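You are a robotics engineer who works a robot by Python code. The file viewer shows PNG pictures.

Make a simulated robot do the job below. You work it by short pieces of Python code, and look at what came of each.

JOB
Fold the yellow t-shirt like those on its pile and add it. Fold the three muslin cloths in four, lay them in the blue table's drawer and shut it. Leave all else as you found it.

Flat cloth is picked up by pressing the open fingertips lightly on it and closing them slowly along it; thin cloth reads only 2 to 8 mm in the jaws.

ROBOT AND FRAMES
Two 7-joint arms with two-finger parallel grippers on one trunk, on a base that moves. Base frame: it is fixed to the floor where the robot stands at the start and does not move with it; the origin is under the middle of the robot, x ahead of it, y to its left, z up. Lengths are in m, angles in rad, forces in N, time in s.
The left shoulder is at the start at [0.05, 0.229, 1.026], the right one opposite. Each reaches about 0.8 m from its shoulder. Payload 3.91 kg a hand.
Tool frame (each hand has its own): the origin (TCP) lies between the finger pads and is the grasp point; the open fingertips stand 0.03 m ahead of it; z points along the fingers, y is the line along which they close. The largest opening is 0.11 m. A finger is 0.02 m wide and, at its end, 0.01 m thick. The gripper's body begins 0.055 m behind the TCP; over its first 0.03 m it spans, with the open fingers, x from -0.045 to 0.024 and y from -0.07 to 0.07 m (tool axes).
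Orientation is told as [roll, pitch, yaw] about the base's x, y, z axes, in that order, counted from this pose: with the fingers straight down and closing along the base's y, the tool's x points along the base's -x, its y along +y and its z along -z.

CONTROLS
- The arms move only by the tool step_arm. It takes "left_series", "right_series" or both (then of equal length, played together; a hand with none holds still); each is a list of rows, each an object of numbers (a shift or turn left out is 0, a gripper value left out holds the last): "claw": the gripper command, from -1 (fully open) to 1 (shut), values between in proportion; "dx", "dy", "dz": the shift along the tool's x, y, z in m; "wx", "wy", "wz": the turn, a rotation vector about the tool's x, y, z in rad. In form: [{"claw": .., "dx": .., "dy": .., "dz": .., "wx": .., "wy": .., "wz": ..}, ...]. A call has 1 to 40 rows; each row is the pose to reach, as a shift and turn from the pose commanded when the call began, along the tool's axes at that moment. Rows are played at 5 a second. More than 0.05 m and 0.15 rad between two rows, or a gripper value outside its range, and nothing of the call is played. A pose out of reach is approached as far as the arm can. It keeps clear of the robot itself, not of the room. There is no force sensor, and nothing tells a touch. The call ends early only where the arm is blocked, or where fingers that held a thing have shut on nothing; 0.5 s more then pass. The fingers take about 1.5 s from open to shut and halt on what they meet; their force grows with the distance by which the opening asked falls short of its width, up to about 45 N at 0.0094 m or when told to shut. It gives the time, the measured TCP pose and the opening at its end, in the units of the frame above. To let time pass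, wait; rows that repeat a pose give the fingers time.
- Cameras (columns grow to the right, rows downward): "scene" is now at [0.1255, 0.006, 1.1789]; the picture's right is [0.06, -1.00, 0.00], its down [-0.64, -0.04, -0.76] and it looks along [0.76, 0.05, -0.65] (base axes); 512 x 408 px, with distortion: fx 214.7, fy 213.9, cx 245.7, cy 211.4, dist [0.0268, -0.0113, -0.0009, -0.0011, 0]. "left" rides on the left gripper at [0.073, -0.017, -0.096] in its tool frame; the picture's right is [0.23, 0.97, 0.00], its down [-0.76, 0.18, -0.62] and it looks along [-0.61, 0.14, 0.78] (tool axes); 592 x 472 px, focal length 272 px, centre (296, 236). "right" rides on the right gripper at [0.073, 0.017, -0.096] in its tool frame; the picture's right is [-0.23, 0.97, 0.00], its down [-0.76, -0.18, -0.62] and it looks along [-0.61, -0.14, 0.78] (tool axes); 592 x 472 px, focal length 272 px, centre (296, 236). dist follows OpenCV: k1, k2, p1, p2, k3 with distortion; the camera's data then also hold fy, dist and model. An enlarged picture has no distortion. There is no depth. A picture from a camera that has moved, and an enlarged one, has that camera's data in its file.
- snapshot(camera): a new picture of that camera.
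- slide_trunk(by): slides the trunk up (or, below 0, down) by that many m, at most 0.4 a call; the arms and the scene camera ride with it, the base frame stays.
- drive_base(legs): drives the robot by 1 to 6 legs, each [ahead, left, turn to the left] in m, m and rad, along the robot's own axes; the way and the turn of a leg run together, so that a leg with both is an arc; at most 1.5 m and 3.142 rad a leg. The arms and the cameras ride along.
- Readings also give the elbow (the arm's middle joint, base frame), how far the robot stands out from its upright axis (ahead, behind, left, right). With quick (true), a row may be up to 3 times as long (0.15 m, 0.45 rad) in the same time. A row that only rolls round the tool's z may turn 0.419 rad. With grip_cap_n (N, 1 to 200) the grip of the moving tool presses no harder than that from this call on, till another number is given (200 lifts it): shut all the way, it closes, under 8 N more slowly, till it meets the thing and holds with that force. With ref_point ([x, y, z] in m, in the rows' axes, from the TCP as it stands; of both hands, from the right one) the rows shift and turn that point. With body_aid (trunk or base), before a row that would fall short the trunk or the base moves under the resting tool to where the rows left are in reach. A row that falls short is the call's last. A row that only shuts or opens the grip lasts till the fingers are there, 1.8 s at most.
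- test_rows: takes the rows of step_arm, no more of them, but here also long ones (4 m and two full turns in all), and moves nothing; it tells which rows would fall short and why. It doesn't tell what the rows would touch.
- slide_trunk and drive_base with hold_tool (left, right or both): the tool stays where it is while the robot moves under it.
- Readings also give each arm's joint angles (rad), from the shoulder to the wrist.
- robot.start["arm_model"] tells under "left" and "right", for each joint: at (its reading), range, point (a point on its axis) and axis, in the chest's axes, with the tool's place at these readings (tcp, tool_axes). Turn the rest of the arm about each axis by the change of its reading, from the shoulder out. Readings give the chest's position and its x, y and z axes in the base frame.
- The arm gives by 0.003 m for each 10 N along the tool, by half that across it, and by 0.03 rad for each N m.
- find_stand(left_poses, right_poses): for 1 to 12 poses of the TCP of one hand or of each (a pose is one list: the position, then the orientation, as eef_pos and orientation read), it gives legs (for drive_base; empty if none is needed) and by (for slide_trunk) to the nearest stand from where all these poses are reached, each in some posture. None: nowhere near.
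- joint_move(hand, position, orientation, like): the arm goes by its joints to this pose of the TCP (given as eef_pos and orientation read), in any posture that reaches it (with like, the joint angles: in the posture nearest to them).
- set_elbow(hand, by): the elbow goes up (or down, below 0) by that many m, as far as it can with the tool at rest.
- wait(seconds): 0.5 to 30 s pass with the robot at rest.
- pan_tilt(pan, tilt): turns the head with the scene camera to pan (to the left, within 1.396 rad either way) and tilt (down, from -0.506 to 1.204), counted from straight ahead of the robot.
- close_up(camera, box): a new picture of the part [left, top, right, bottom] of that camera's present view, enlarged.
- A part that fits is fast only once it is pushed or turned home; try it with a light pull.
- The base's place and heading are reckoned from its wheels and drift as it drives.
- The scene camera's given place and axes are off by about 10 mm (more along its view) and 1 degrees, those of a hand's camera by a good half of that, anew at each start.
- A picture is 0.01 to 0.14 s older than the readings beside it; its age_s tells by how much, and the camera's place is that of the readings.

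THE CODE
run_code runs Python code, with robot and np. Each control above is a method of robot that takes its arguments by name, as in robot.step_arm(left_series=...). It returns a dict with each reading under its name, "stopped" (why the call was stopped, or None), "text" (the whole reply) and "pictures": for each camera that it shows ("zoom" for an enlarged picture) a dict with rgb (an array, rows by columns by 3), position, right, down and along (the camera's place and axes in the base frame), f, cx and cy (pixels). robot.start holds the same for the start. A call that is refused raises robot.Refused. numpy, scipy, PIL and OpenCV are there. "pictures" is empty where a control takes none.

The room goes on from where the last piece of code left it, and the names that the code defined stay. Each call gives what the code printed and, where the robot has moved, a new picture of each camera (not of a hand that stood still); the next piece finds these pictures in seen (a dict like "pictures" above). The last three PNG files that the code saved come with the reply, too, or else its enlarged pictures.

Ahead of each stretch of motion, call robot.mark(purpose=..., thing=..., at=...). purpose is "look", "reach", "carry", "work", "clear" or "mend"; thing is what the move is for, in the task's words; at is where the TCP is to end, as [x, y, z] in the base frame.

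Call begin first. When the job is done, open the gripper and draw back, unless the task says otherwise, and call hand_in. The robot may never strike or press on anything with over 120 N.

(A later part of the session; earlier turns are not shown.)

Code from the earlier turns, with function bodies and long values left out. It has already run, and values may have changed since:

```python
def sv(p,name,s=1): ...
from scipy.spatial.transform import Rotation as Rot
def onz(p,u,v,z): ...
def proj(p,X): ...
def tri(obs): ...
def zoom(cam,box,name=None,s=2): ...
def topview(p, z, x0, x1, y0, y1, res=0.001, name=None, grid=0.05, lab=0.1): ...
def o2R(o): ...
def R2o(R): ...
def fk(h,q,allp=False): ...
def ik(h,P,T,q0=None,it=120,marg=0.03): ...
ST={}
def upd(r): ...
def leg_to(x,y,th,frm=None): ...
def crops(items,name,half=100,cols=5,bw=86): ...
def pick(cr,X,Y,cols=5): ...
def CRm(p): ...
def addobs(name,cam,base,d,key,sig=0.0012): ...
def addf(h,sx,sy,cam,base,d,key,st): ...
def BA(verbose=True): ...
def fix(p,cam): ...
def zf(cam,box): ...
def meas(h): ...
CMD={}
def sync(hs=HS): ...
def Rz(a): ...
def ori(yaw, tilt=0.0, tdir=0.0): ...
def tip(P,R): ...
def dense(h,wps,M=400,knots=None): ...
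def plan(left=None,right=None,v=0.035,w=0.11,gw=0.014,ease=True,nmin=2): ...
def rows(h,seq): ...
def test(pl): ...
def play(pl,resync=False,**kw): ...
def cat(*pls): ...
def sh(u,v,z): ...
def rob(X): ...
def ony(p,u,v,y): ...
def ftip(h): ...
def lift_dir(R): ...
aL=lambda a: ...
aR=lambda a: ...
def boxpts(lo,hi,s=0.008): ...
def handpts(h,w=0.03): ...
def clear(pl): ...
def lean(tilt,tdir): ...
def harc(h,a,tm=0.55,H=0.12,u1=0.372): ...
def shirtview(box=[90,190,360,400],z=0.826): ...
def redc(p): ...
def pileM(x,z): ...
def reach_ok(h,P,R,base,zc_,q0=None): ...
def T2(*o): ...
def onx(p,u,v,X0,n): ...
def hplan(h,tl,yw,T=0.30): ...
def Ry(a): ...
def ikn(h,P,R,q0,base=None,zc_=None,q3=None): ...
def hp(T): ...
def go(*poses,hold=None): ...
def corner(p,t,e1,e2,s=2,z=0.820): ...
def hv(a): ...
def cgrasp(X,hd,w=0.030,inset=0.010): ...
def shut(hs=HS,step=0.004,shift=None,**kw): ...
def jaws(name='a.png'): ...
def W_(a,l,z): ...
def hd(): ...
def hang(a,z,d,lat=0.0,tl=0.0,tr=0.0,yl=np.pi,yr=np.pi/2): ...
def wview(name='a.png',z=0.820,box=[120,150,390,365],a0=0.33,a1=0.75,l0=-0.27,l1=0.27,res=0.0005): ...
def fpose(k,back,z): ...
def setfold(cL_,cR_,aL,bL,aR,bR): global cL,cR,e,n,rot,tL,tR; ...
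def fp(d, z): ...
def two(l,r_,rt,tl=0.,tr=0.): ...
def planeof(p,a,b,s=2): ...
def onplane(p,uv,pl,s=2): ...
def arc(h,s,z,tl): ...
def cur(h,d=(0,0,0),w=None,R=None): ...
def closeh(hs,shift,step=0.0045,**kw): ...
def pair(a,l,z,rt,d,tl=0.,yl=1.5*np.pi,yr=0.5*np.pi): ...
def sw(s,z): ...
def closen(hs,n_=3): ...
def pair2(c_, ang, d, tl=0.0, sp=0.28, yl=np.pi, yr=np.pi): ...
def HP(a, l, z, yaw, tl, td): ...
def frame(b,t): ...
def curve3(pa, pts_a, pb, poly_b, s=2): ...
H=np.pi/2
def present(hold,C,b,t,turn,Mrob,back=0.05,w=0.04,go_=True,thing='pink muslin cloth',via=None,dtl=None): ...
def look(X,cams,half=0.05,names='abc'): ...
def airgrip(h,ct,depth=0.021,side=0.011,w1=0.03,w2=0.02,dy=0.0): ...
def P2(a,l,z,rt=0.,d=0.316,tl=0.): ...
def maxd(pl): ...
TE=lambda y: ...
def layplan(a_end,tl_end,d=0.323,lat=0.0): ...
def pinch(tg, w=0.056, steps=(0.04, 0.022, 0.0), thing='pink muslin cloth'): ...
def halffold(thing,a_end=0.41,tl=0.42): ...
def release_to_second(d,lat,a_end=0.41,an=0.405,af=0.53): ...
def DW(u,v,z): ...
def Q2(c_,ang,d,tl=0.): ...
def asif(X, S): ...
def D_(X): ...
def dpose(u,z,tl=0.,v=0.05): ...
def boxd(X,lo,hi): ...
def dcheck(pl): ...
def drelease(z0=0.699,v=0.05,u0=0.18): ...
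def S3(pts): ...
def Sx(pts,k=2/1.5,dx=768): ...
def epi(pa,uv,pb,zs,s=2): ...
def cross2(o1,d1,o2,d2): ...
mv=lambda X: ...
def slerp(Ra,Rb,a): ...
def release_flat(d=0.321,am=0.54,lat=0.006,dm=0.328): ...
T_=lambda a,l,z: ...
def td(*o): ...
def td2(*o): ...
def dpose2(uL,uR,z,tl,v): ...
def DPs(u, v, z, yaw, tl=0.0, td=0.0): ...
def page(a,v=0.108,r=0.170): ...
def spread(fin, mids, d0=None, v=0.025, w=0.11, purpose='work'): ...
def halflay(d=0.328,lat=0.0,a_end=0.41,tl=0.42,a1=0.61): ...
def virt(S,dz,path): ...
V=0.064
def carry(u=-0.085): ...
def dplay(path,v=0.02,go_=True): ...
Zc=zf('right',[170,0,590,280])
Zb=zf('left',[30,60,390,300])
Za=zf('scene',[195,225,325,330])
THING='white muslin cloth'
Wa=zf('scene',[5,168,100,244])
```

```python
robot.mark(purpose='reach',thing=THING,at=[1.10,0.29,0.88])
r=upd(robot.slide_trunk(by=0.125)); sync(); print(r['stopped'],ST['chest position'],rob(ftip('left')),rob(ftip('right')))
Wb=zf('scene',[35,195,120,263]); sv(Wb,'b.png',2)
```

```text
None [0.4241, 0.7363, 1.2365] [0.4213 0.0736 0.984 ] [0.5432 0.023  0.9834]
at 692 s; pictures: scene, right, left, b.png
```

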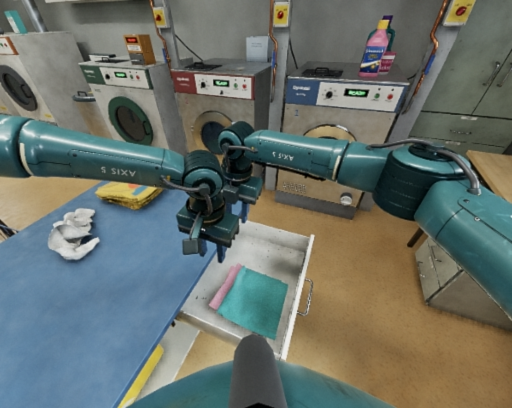

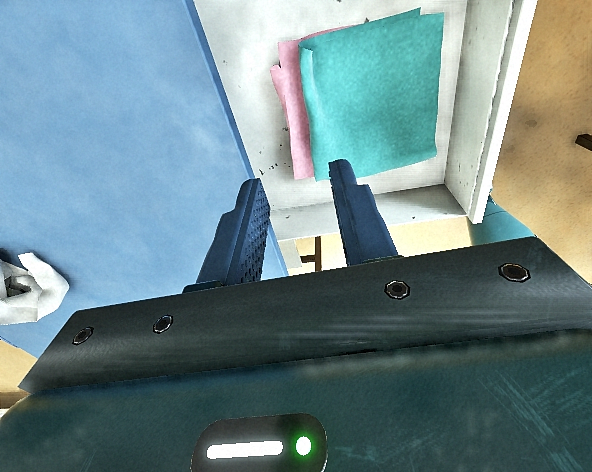

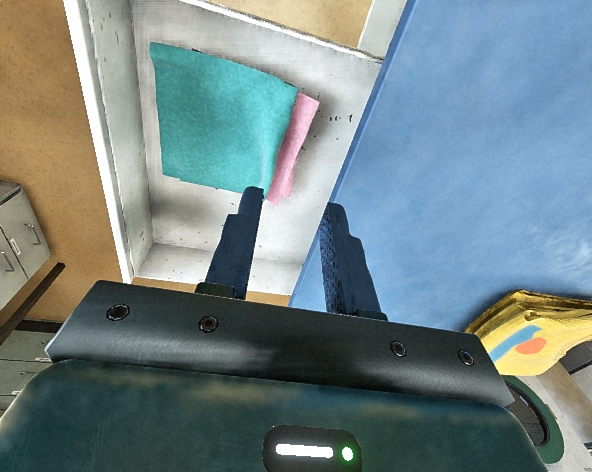

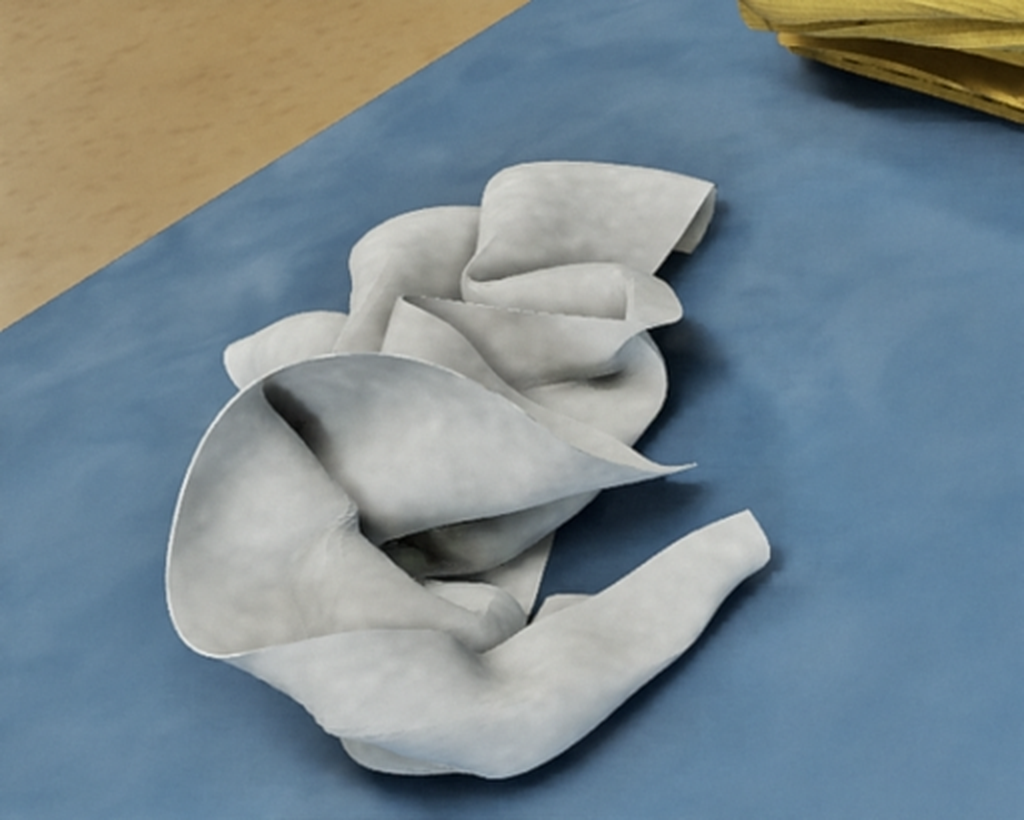

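```python
Wc=zf('right',[0,235,100,335]); sv(Wc,'c.png',2)
for n,a,b in [('tip',(733,412),(696,465)),('roll end a',(780,448),(750,510)),('roll end b',(800,497),(770,558)),('peak',(428,238),(401,296)),('far corner',(777,170),(715,185)),('far tip',(752,232),(692,252)),('knot',(362,425),(357,508)),('keel',(398,468),(380,543)),('keel2',(645,428),(600,490))]:
    X,e=tri([(Wa,a[0]/2,a[1]/2),(Wb,b[0]/2,b[1]/2)]); print(n,np.round(X,3),np.round(rob(X),3),np.round(e,4),(proj(Wc,X)[0]*2).round())
```

```text
tip [1.121 0.277 0.828] [0.649 0.527 0.828] [0.0003 0.0003] [-36. 163.]
roll end a [1.086 0.291 0.834] [0.625 0.497 0.834] [0.0002 0.0002] [164. 204.]
roll end b [1.078 0.298 0.824] [0.616 0.492 0.824] [0.0001 0.0001] [289. 181.]
peak [1.202 0.275 0.874] [0.675 0.603 0.874] [0.0002 0.0002] [-668.  455.]
far corner [1.213 0.174 0.828] [0.774 0.584 0.828] [0.0002 0.0002] [-1131.  -209.]
far tip [1.206 0.196 0.819] [0.751 0.584 0.819] [0.0003 0.0003] [-864. -137.]
knot [1.149 0.34  0.869] [0.597 0.571 0.869] [0. 0.] [ -9. 629.]
keel [1.159 0.336 0.848] [0.604 0.58  0.848] [0.0005 0.0005] [ 39. 528.]
keel2 [1.137 0.293 0.831] [0.639 0.546 0.831] [0.0018 0.0018] [-24. 257.]
at 692 s; pictures: c.png
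```

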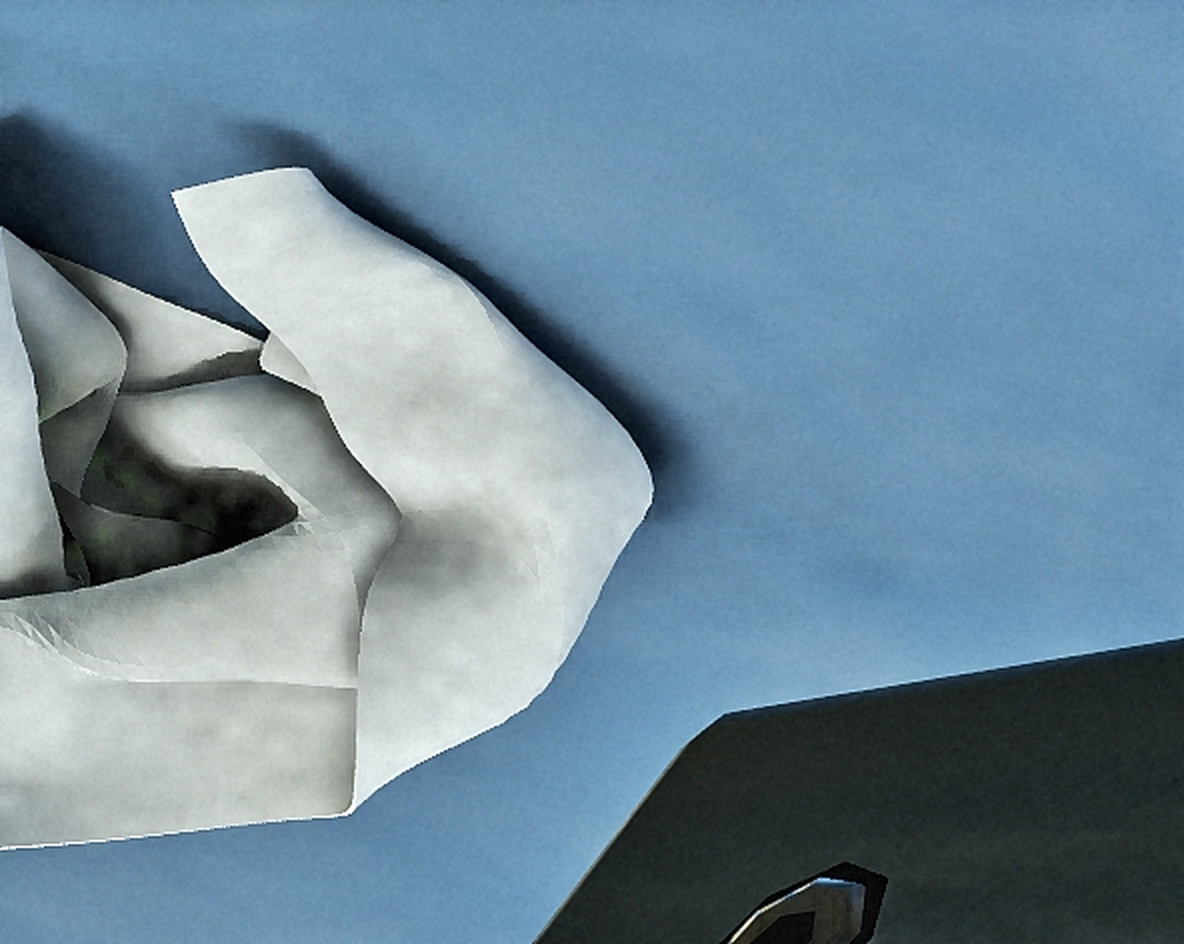

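```python
Wa2=Wa; 
e1=curve3(Wb,[(660,474),(620,464),(580,451),(550,430),(520,408),(480,384),(440,366),(390,355),(330,355)],Wa,[(733,412),(700,415),(660,407),(610,385),(560,345),(520,317),(470,291),(420,273),(370,264),(320,264),(270,272)])
for X in e1: print('near edge',np.round(X,3),np.round(rob(X),3))
e2=curve3(Wb,[(665,465),(640,453),(610,436),(570,418),(530,398)],Wa,[(733,412),(692,411),(665,397),(640,378),(600,362),(565,345)])
for X in e2: print('far edge',np.round(X,3),np.round(rob(X),3))
e3=curve3(Wb,[(660,478),(600,490),(520,508),(440,528)],Wa,[(733,412),(700,420),(645,428),(560,443),(470,455),(398,468)])
for X in e3: print('keel',np.round(X,3),np.round(rob(X),3))
Wd=zf('scene',[75,225,103,247]); sv(Wd,'a.png',2)
```

```text
near edge [1.113 0.291 0.842] [0.633 0.522 0.842]
near edge [1.121 0.294 0.846] [0.632 0.531 0.846]
near edge [1.104 0.309 0.872] [0.613 0.519 0.872]
near edge [1.1   0.313 0.886] [0.608 0.517 0.886]
near edge [1.112 0.31  0.888] [0.614 0.528 0.888]
near edge [1.128 0.307 0.889] [0.622 0.542 0.889]
near edge [1.141 0.306 0.892] [0.627 0.554 0.892]
near edge [1.147 0.311 0.9  ] [0.624 0.561 0.9  ]
near edge [1.154 0.319 0.906] [0.618 0.57  0.906]
far edge [1.126 0.282 0.831] [0.646 0.533 0.831]
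far edge [1.141 0.278 0.828] [0.654 0.546 0.828]
far edge [1.136 0.285 0.844] [0.646 0.543 0.844]
far edge [1.153 0.282 0.844] [0.654 0.558 0.844]
far edge [1.171 0.278 0.843] [0.663 0.575 0.843]
keel [1.121 0.287 0.833] [0.639 0.53  0.833]
keel [1.132 0.297 0.835] [0.633 0.543 0.835]
keel [1.145 0.31  0.839] [0.624 0.559 0.839]
keel [1.15  0.327 0.847] [0.609 0.568 0.847]
at 692 s; pictures: a.png
```

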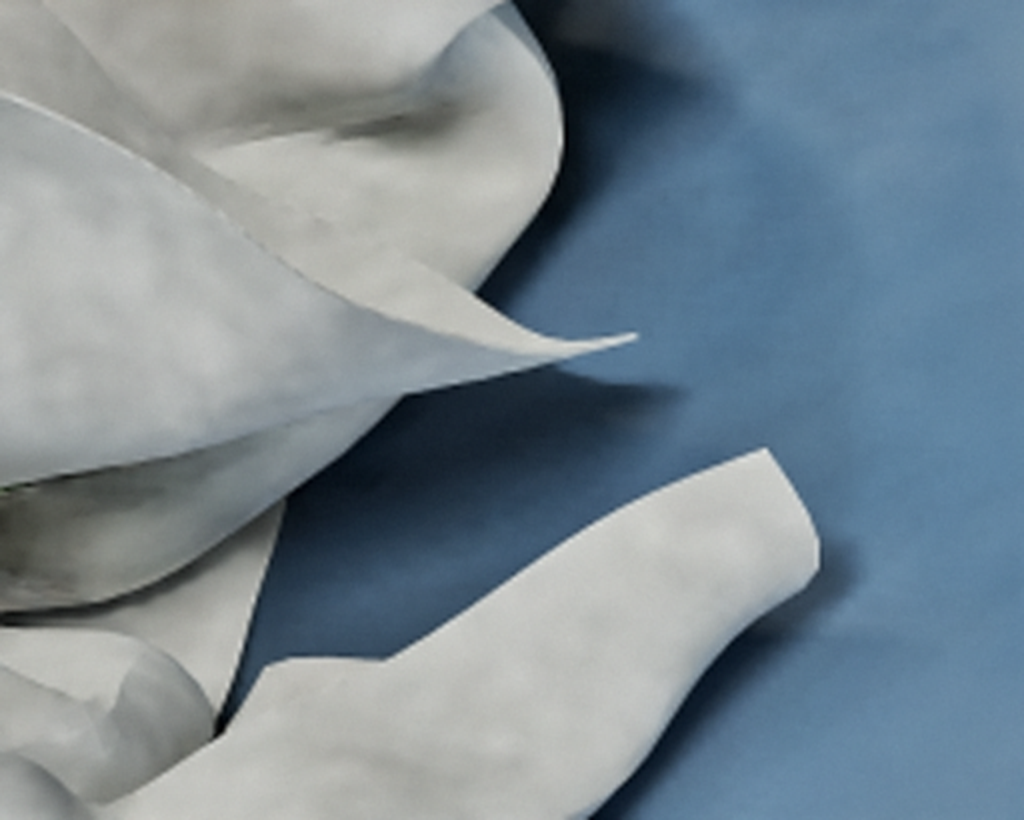

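```python
def WPs(X,yaw,tl=0.,td=0.):
    R=ori(yaw,tl,td); return tip(np.array(X,float),R),R
yw=np.radians(58); tdw=np.radians(-35)
y0=hd()-0.39
Lw=[(*WPs(W_(0.47,0.2,0.995),y0+0.9,0.1,tdw),0.035),(*WPs(W_(0.57,0.42,0.97),y0+2.0,0.28,tdw),0.03),(*WPs([1.098,0.278,0.90],yw,0.38,tdw),0.026)]
Rg=ori(hd()-H,1.25,hd()+H); R1=ori(hd()-np.pi+0.2,0.15,hd()+H); R2=ori(hd()-H-0.5,0.65,hd()+H)
Rw=[(tip(W_(0.535,-0.04,0.99),R1),R1,0.035),(tip(W_(0.50,-0.11,0.985),R2),R2,0.038),(tip(W_(0.46,-0.13,0.975),Rg),Rg,0.04)]
pl=plan(left=Lw,right=Rw,v=0.032,w=0.125); r=test(pl); c_=clear(pl)
if 'every row' in r['text'] and c_>0.03:
    robot.mark(purpose='reach',thing=THING,at=[1.11,0.295,0.865]); play(pl)
    Wl=zf('left',[170,60,420,260]); sv(Wl,'b.png',2)
```

```text
24 rows: every row is in reach
hand-hand min 0.023 (end 0.545), lowest body z 0.953
at 692 s; pictures: scene
```

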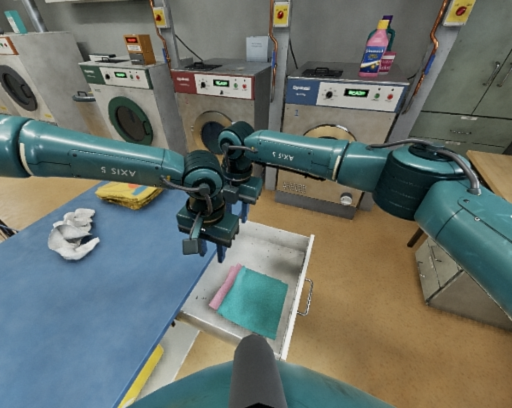

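```python
Lw2=[(*WPs(W_(0.425,0.13,0.99),y0+0.2,0.05,tdw),0.035)]+[(*WPs(W_(0.48,0.25,0.995),y0+1.0,0.12,tdw),0.035)]+Lw[1:]
R0_=ori(hd()-np.pi-0.3,0.04,hd()+H)
Rw2=[(tip(W_(0.548,-0.005,0.987),R0_),R0_,0.035)]+Rw
pl=plan(left=Lw2,right=Rw2,v=0.032,w=0.125); r=test(pl); c_=clear(pl)
if 'every row' in r['text'] and c_>0.03:
    robot.mark(purpose='reach',thing=THING,at=[1.11,0.295,0.865]); play(pl)
    Wl=zf('left',[170,60,420,260]); sv(Wl,'b.png',2)
```

```text
25 rows: every row is in reach
hand-hand min 0.049 (end 0.545), lowest body z 0.953
left pos [1.0887 0.2854 0.9268] err [-0.0002  0.001  -0.0011] rot [0.0036 0.0031 0.0004] w 0.026 q [1.491, 0.731, -2.037, 0.719, -1.471, 0.892, -0.785] elb [0.913, 0.5811, 1.209]
right pos [0.4117 0.2534 0.9865] err [ 0.0006 -0.0003  0.002 ] rot [-0.0054  0.0004  0.0026] w 0.0403 q [0.702, 0.902, -0.934, 1.552, -0.805, 1.063, -1.52] elb [0.0379, 0.418, 1.088]
t 697.8 chest [0.4242, 0.7364, 1.2373]
at 698 s; pictures: scene, right, left, b.png
```

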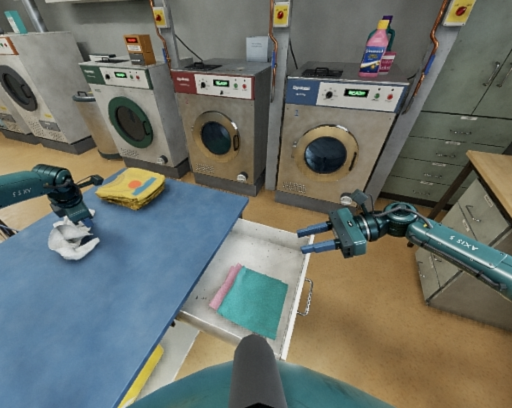

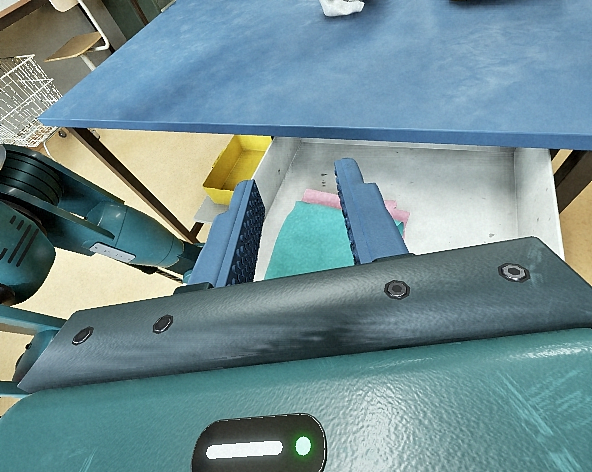

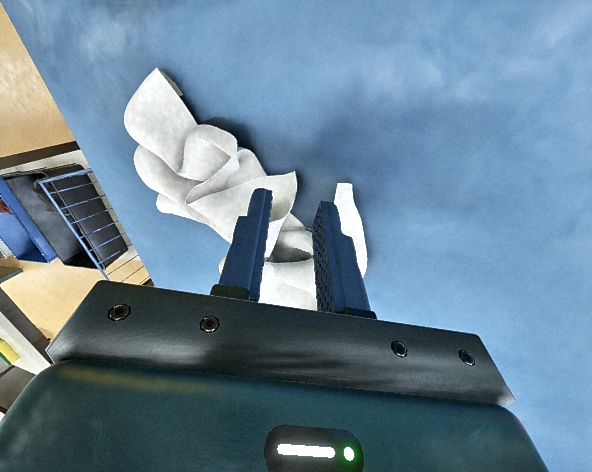

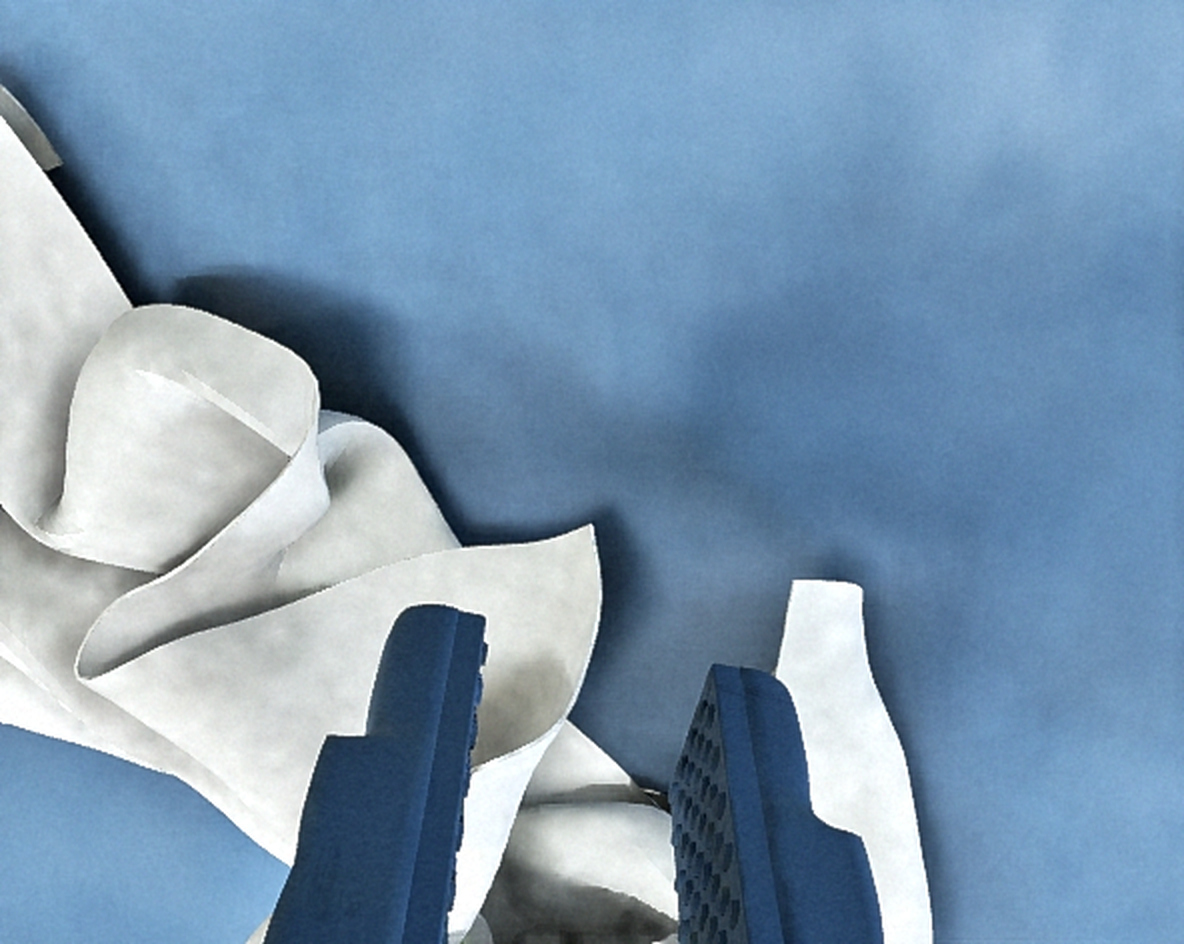

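```python
X=T2((Wd,638,336,2),(Wl,591,523,2)); tipW=X
ne=curve3(Wd,[(590,349),(540,357),(480,346),(420,330),(360,308),(300,277),(240,230),(170,170),(90,122)],Wl,[(591,523),(600,570),(602,620),(592,665),(575,705),(555,730),(520,750),(472,770)])
for X in ne: print('near edge',np.round(X,3),np.round(np.linalg.norm(X-tipW),3),(proj(Wl,X)[0]*2).round())
fe=curve3(Wd,[(590,341),(545,337),(500,310),(450,280),(400,255)],Wl,[(591,523),(560,535),(510,544),(455,548),(380,568),(300,600),(200,632),(85,680)])
for X in fe: print('far edge',np.round(X,3),np.round(np.linalg.norm(X-tipW),3),(proj(Wl,X)[0]*2).round())
print(T2((Wd,767,448,2),(Wl,793,580,2)),T2((Wd,820,555,2),(Wl,863,592,2)))
```

```text
[1.1246 0.2756 0.8256] [0.0001 0.0001]
near edge [1.123 0.281 0.83 ] 0.007 [598. 561.]
near edge [1.123 0.287 0.834] 0.014 [601. 598.]
near edge [1.122 0.291 0.842] 0.023 [598. 640.]
near edge [1.123 0.295 0.848] 0.03 [587. 677.]
near edge [1.124 0.298 0.855] 0.037 [571. 710.]
near edge [1.127 0.3   0.86 ] 0.042 [543. 737.]
near edge [1.131 0.3   0.867] 0.048 [504. 757.]
near edge [1.135 0.299 0.874] 0.055 [465. 777.]
near edge [1.135 0.299 0.88 ] 0.06 [446. 796.]
far edge [1.131 0.277 0.824] 0.007 [564. 534.]
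far edge [1.138 0.277 0.823] 0.014 [533. 540.]
far edge [1.144 0.276 0.825] 0.02 [497. 545.]
far edge [1.152 0.275 0.827] 0.027 [455. 548.]
far edge [1.158 0.275 0.829] 0.034 [421. 557.]
[1.0894 0.2896 0.8318] [0.0002 0.0002]
[1.0806 0.2962 0.8233] [0.0002 0.0002]
[1.0894 0.2896 0.8318] [1.0806 0.2962 0.8233]
at 698 s; pictures: none, as the robot has not moved
```

```python
eu=np.array([0,np.cos(np.radians(65)),np.sin(np.radians(65))]); ex=np.array([1.,0,0]); ph=np.radians(48)
zg=np.cos(ph)*ex-np.sin(ph)*eu; xg=np.sin(ph)*ex+np.cos(ph)*eu; RgW=frame(zg,xg)
G=np.array([1.1405,0.2855,0.8355]); pre=G-0.042*zg
R0l=CMD['left'][1]; print(np.degrees(Rot.from_matrix(R0l.T@RgW).magnitude()))
Rm_=slerp(R0l,RgW,0.6)
pl=plan(left=[(tip([1.085,0.292,0.90],Rm_),Rm_,0.026),(tip(G-0.062*zg,RgW),RgW,0.025),(tip(pre,RgW),RgW,0.024)],v=0.02,w=0.125); r=test(pl); c_=clear(pl)
pg=plan(left=[(tip(G,RgW),RgW,0.02)]); clear(pg)
if 'every row' in r['text']:
    robot.mark(purpose='reach',thing=THING,at=list(tip(G,RgW))); play(pl)
    Wl=zf('left',[200,100,400,260]); sv(Wl,'b.png',2)
```

```text
131.59416291062092
21 rows: every row is in reach
hand-hand min 0.462 (end 0.471), lowest body z 0.865
hand-hand min 0.493 (end 0.493), lowest body z 0.837
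left pos [1.0922 0.309  0.8837] err [-0.0001  0.0009 -0.0003] rot [0.0023 0.0036 0.0006] w 0.026 q [1.309, 0.852, -1.934, 1.086, -2.505, 0.845, 2.353] elb [0.93, 0.6201, 1.1731]
t 702.5 chest [0.4241, 0.7364, 1.2372]
at 702 s; pictures: scene, left, b.png
```

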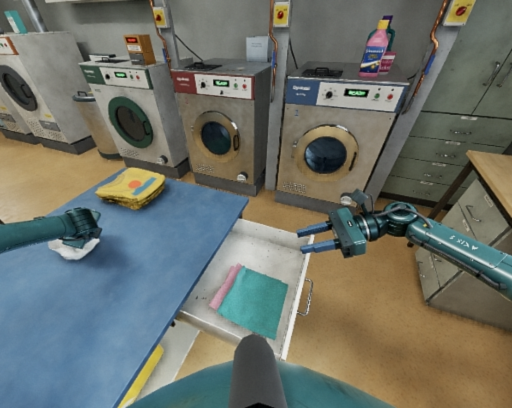

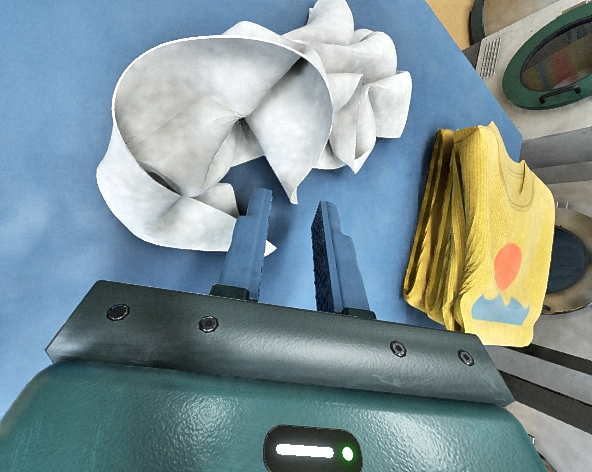

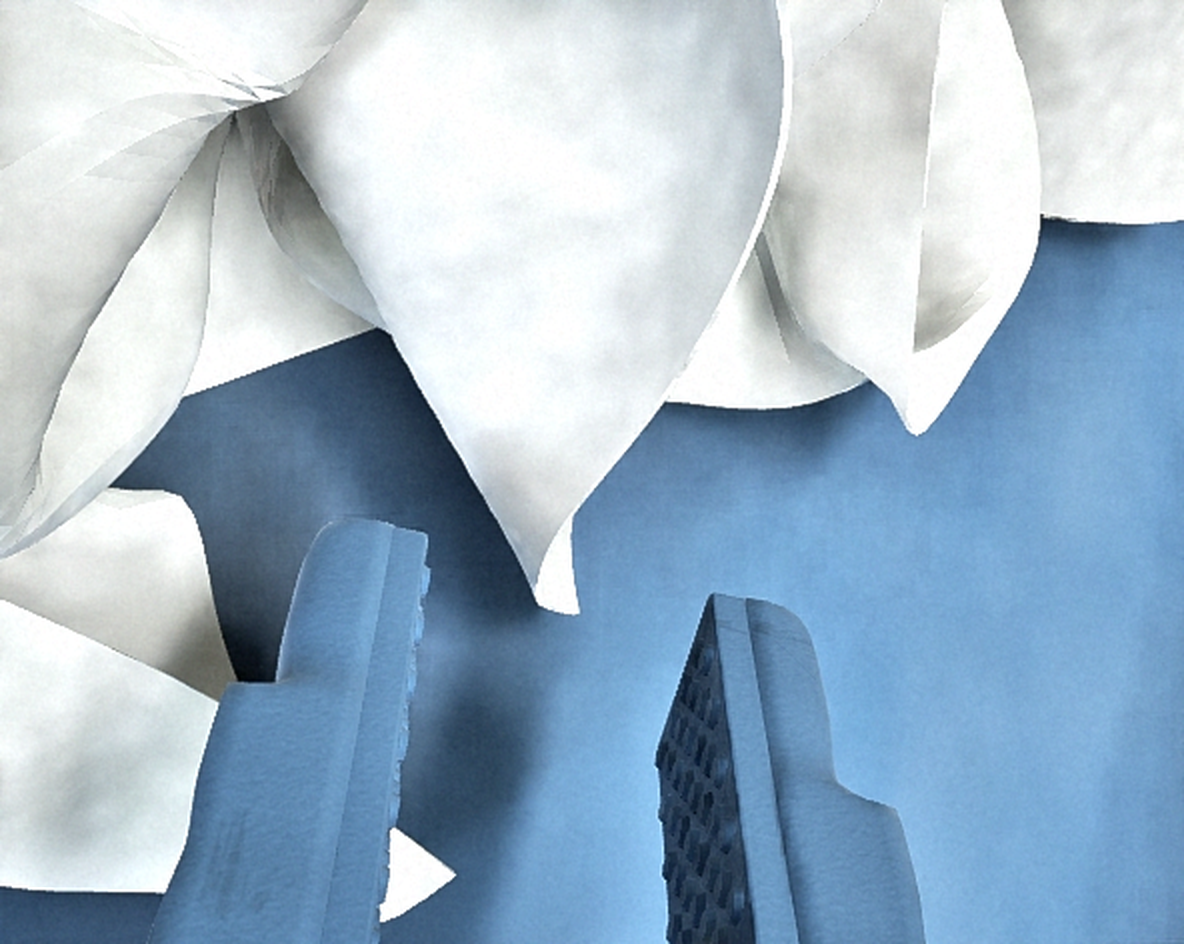

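```python
Pm,Rm=meas('left')
print((proj(Wl,tipW)[0]*2).round(),[(proj(Wl,X)[0]*2).round() for X in ne[1:6]])
print('tool',np.round(Rm.T@(tipW-Pm),4),[np.round(Rm.T@(X-Pm),3) for X in list(ne[1:7])+list(fe[1:4])])
for s in(-1,1): print([(proj(Wl,G+RgW@np.array([dx,s*0.012,0]))[0]*2).round() for dx in(-0.01,0.01)])
pg=plan(left=[(tip(G-0.018*zg,RgW),RgW,0.026),(tip(G,RgW),RgW,0.021)],v=0.014); r=test(pg)
if 'every row' in r['text']:
    pg['left'].append((tip(G,RgW),RgW,0.0)); play(pg)
    Wl2=zf('left',[200,100,400,260]); sv(Wl2,'b.png',2)
```

```text
[575. 599.] [array([536., 587.]), array([533., 578.]), array([537., 559.]), array([548., 534.]), array([572., 494.])]
tool [-0.0203  0.006   0.0714] [array([-0.013, -0.   ,  0.061]), array([-0.008, -0.002,  0.054]), array([-0.003, -0.002,  0.049]), array([ 0.003, -0.003,  0.044]), array([ 0.009, -0.001,  0.042]), array([0.016, 0.001, 0.04 ]), array([-0.011,  0.004,  0.081]), array([-0.006,  0.005,  0.084]), array([0.001, 0.007, 0.089])]
[array([460., 495.]), array([494., 341.])]
[array([651., 536.]), array([697., 388.])]
5 rows: every row is in reach
left pos [1.12   0.2963 0.855 ] err [-0.0004  0.0014 -0.0007] rot [0.0012 0.0043 0.    ] w 0.0018 q [1.218, 0.723, -1.911, 0.771, -2.412, 0.682, 2.244] elb [0.9069, 0.5939, 1.1459]
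t 704.5 chest [0.4241, 0.7364, 1.2372]
at 705 s; pictures: scene, left, b.png
```

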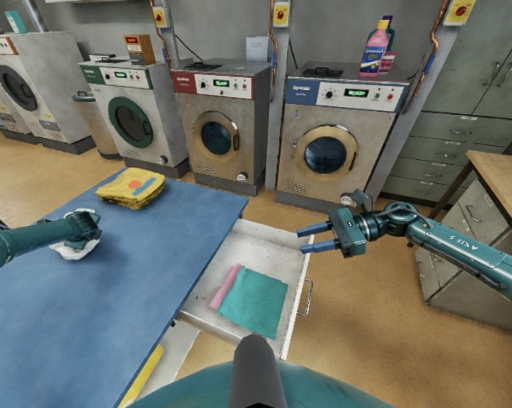

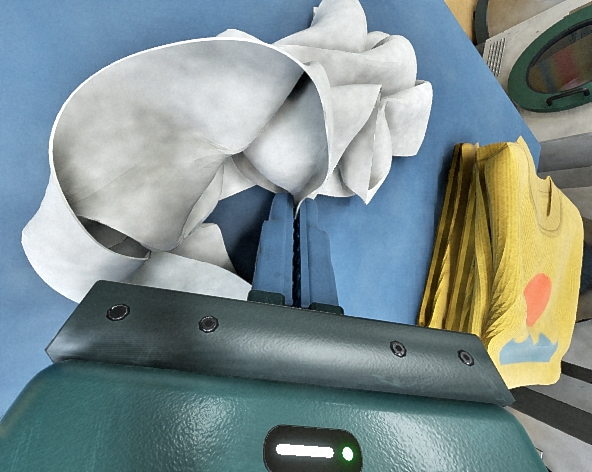

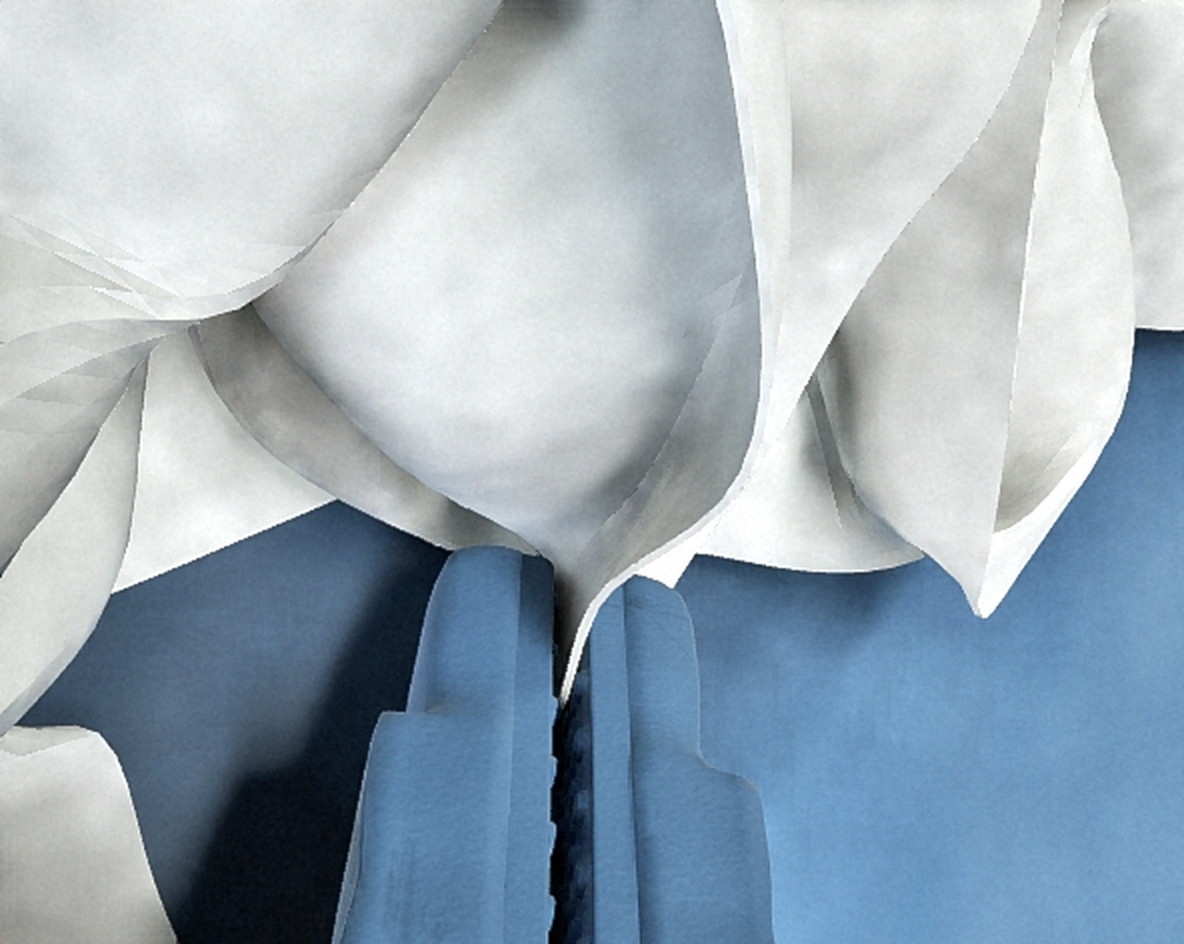

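```python
fl=rob(ftip('left')); print(fl)
Lw=[(*HP(0.625,0.51,0.94,np.radians(255),0.55,np.radians(50)),0.0),(*HP(0.58,0.42,1.10,np.radians(205),0.4,np.radians(55)),0.0),(*HP(0.52,0.25,1.24,np.radians(145),0.35,np.radians(70)),0.0),(*HP(0.46,0.07,1.29,H,0.35,H),0.0)]
pl=plan(left=Lw,v=0.03,w=0.12); r=test(pl); c_=clear(pl)
if 'every row' in r['text']:
    robot.mark(purpose='carry',thing=THING,at=list(Lw[-1][0])); play(pl)
```

```text
[0.6465 0.5475 0.8355]
30 rows: every row is in reach
hand-hand min 0.292 (end 0.292), lowest body z 0.850
left pos [0.6206 0.3181 1.3196] err [ 0.0013 -0.0004  0.0014] rot [0.0051 0.0058 0.0026] w 0.0018 q [2.407, 0.054, -2.042, 1.136, -0.883, 1.913, -0.703] elb [0.72, 0.549, 1.4622]
t 711.2 chest [0.4241, 0.7364, 1.238]
at 711 s; pictures: scene, left
```

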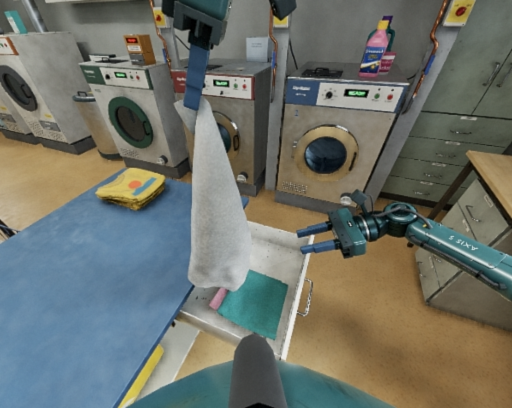

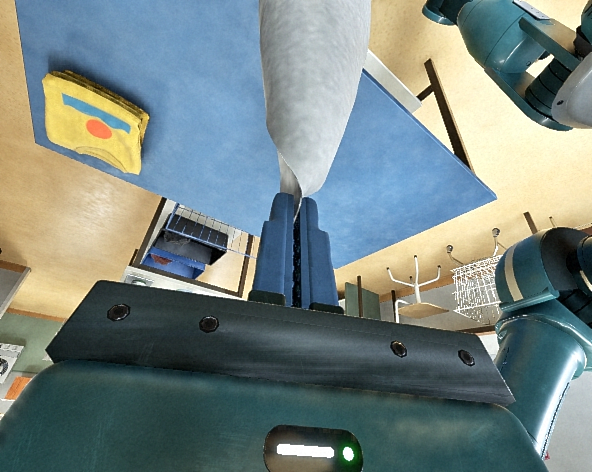

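```python
Za=zf('scene',[120,80,350,300]); sv(Za,'a.png',2)
Zb=zf('scene',[175,190,290,290]); sv(Zb,'b.png',2)
Zc=zf('right',[100,0,420,200]); sv(Zc,'c.png',2)
```

```text
at 715 s; pictures: a.png, b.png, c.png
```

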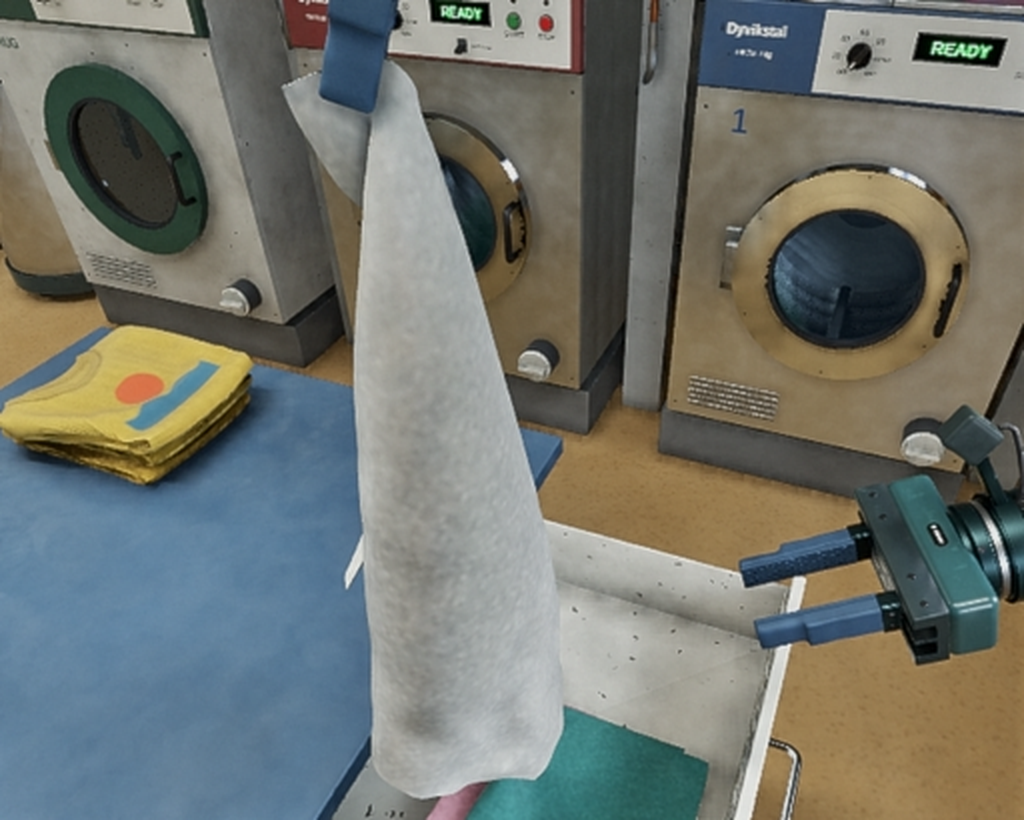

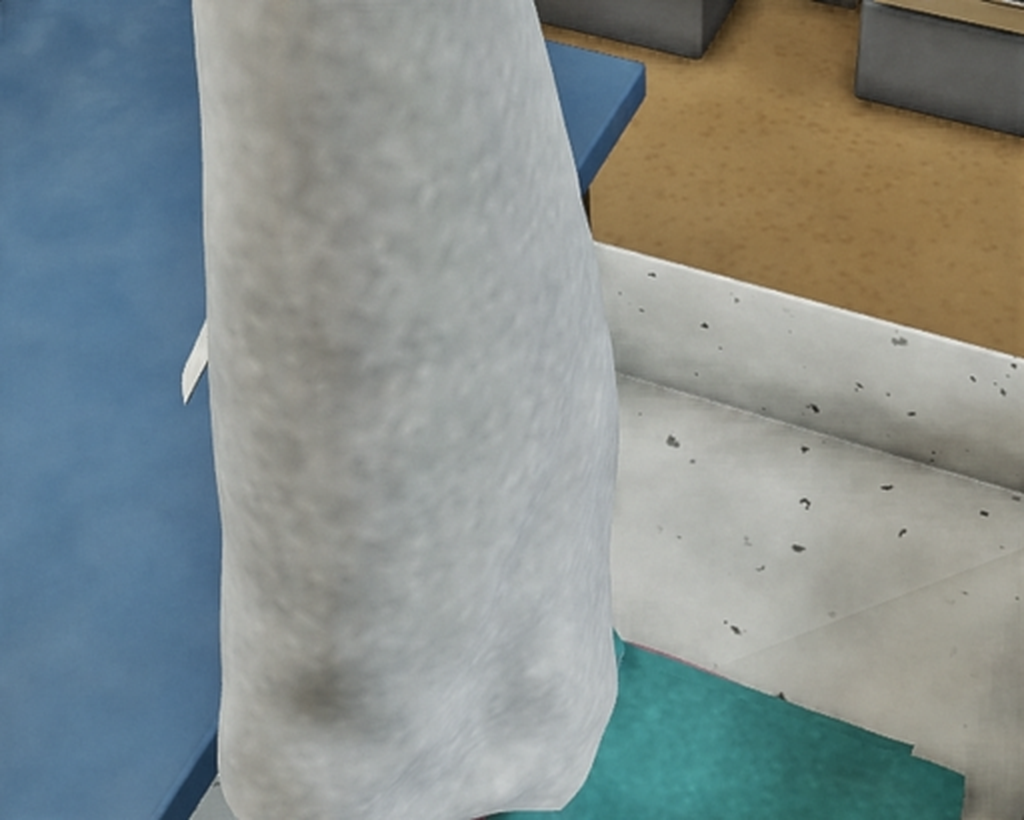

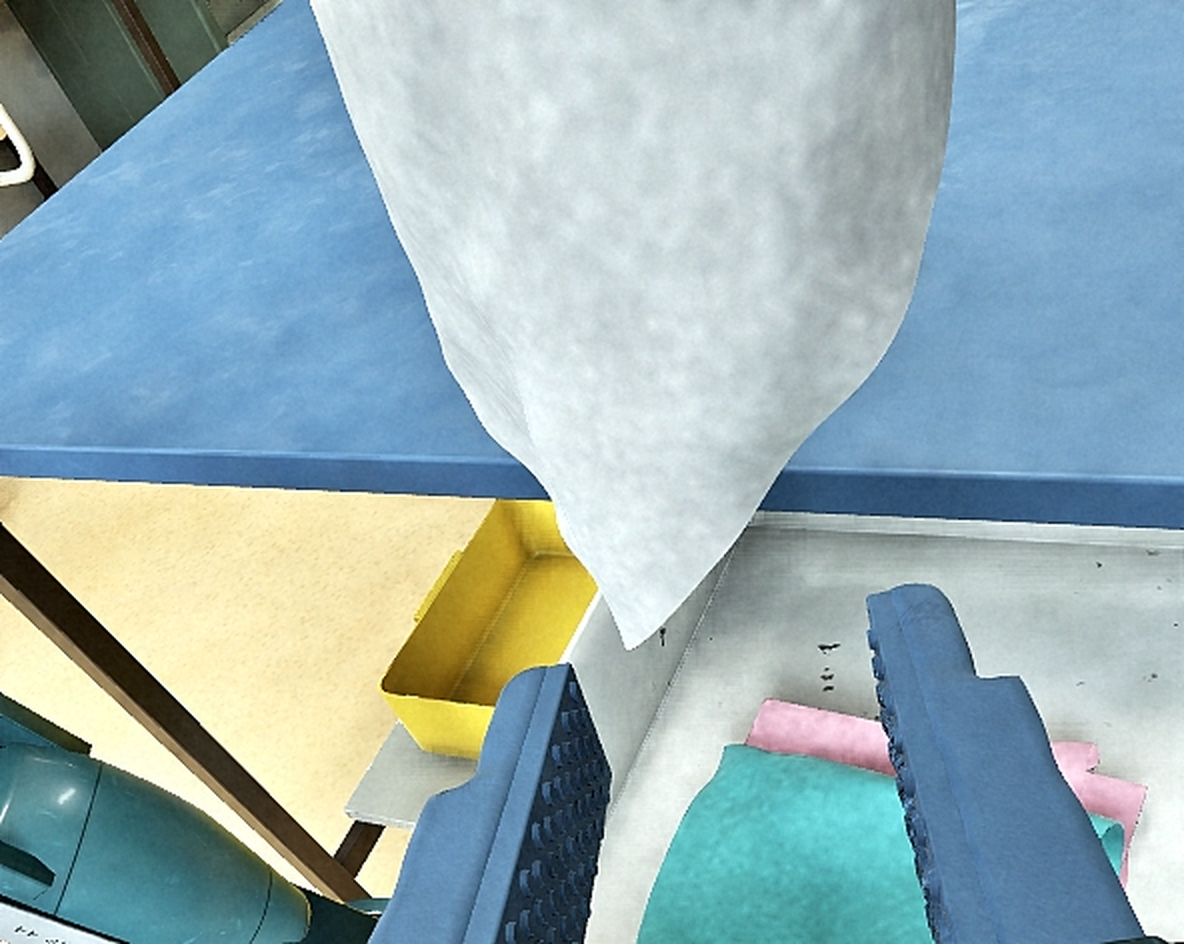

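```python
Rh=ori(hd()+H+np.radians(115),0.3,hd()+H+np.radians(115))
Pn=tip(W_(0.48,0.03,1.29),Rh)
pl=plan(left=[(Pn,Rh,0.0)],v=0.025,w=0.09); r=test(pl); c_=clear(pl)
if 'every row' in r['text']:
    robot.mark(purpose='work',thing=THING,at=list(Pn)); play(pl)
```

```text
24 rows: every row is in reach
hand-hand min 0.289 (end 0.289), lowest body z 0.959
left pos [0.6042 0.2832 1.3196] err [ 0.0012 -0.0009  0.0009] rot [0.0002 0.0028 0.0047] w 0.0018 q [2.306, 0.024, -2.206, 0.799, -0.387, 1.876, 1.112] elb [0.7189, 0.5249, 1.4371]
t 720.0 chest [0.4242, 0.7365, 1.2377]
at 720 s; pictures: scene, left
```

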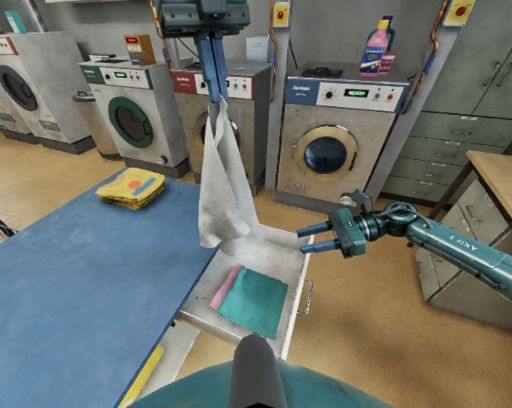

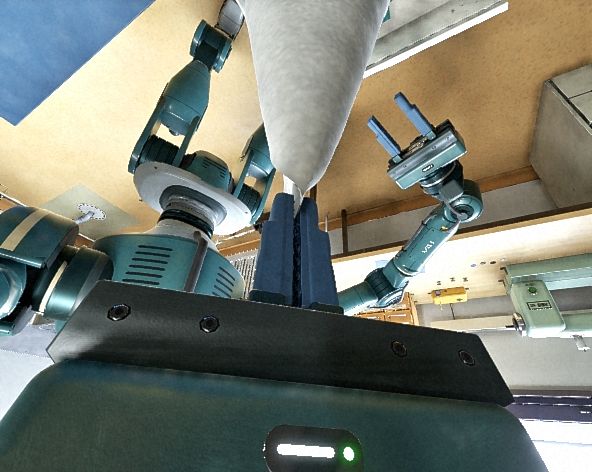

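```python
Za=zf('scene',[125,80,355,300]); sv(Za,'a.png',2)
Zb=zf('scene',[180,190,295,290]); sv(Zb,'b.png',2)
Zc=zf('right',[100,0,420,200]); sv(Zc,'c.png',2)
```

```text
at 721 s; pictures: a.png, b.png, c.png
```

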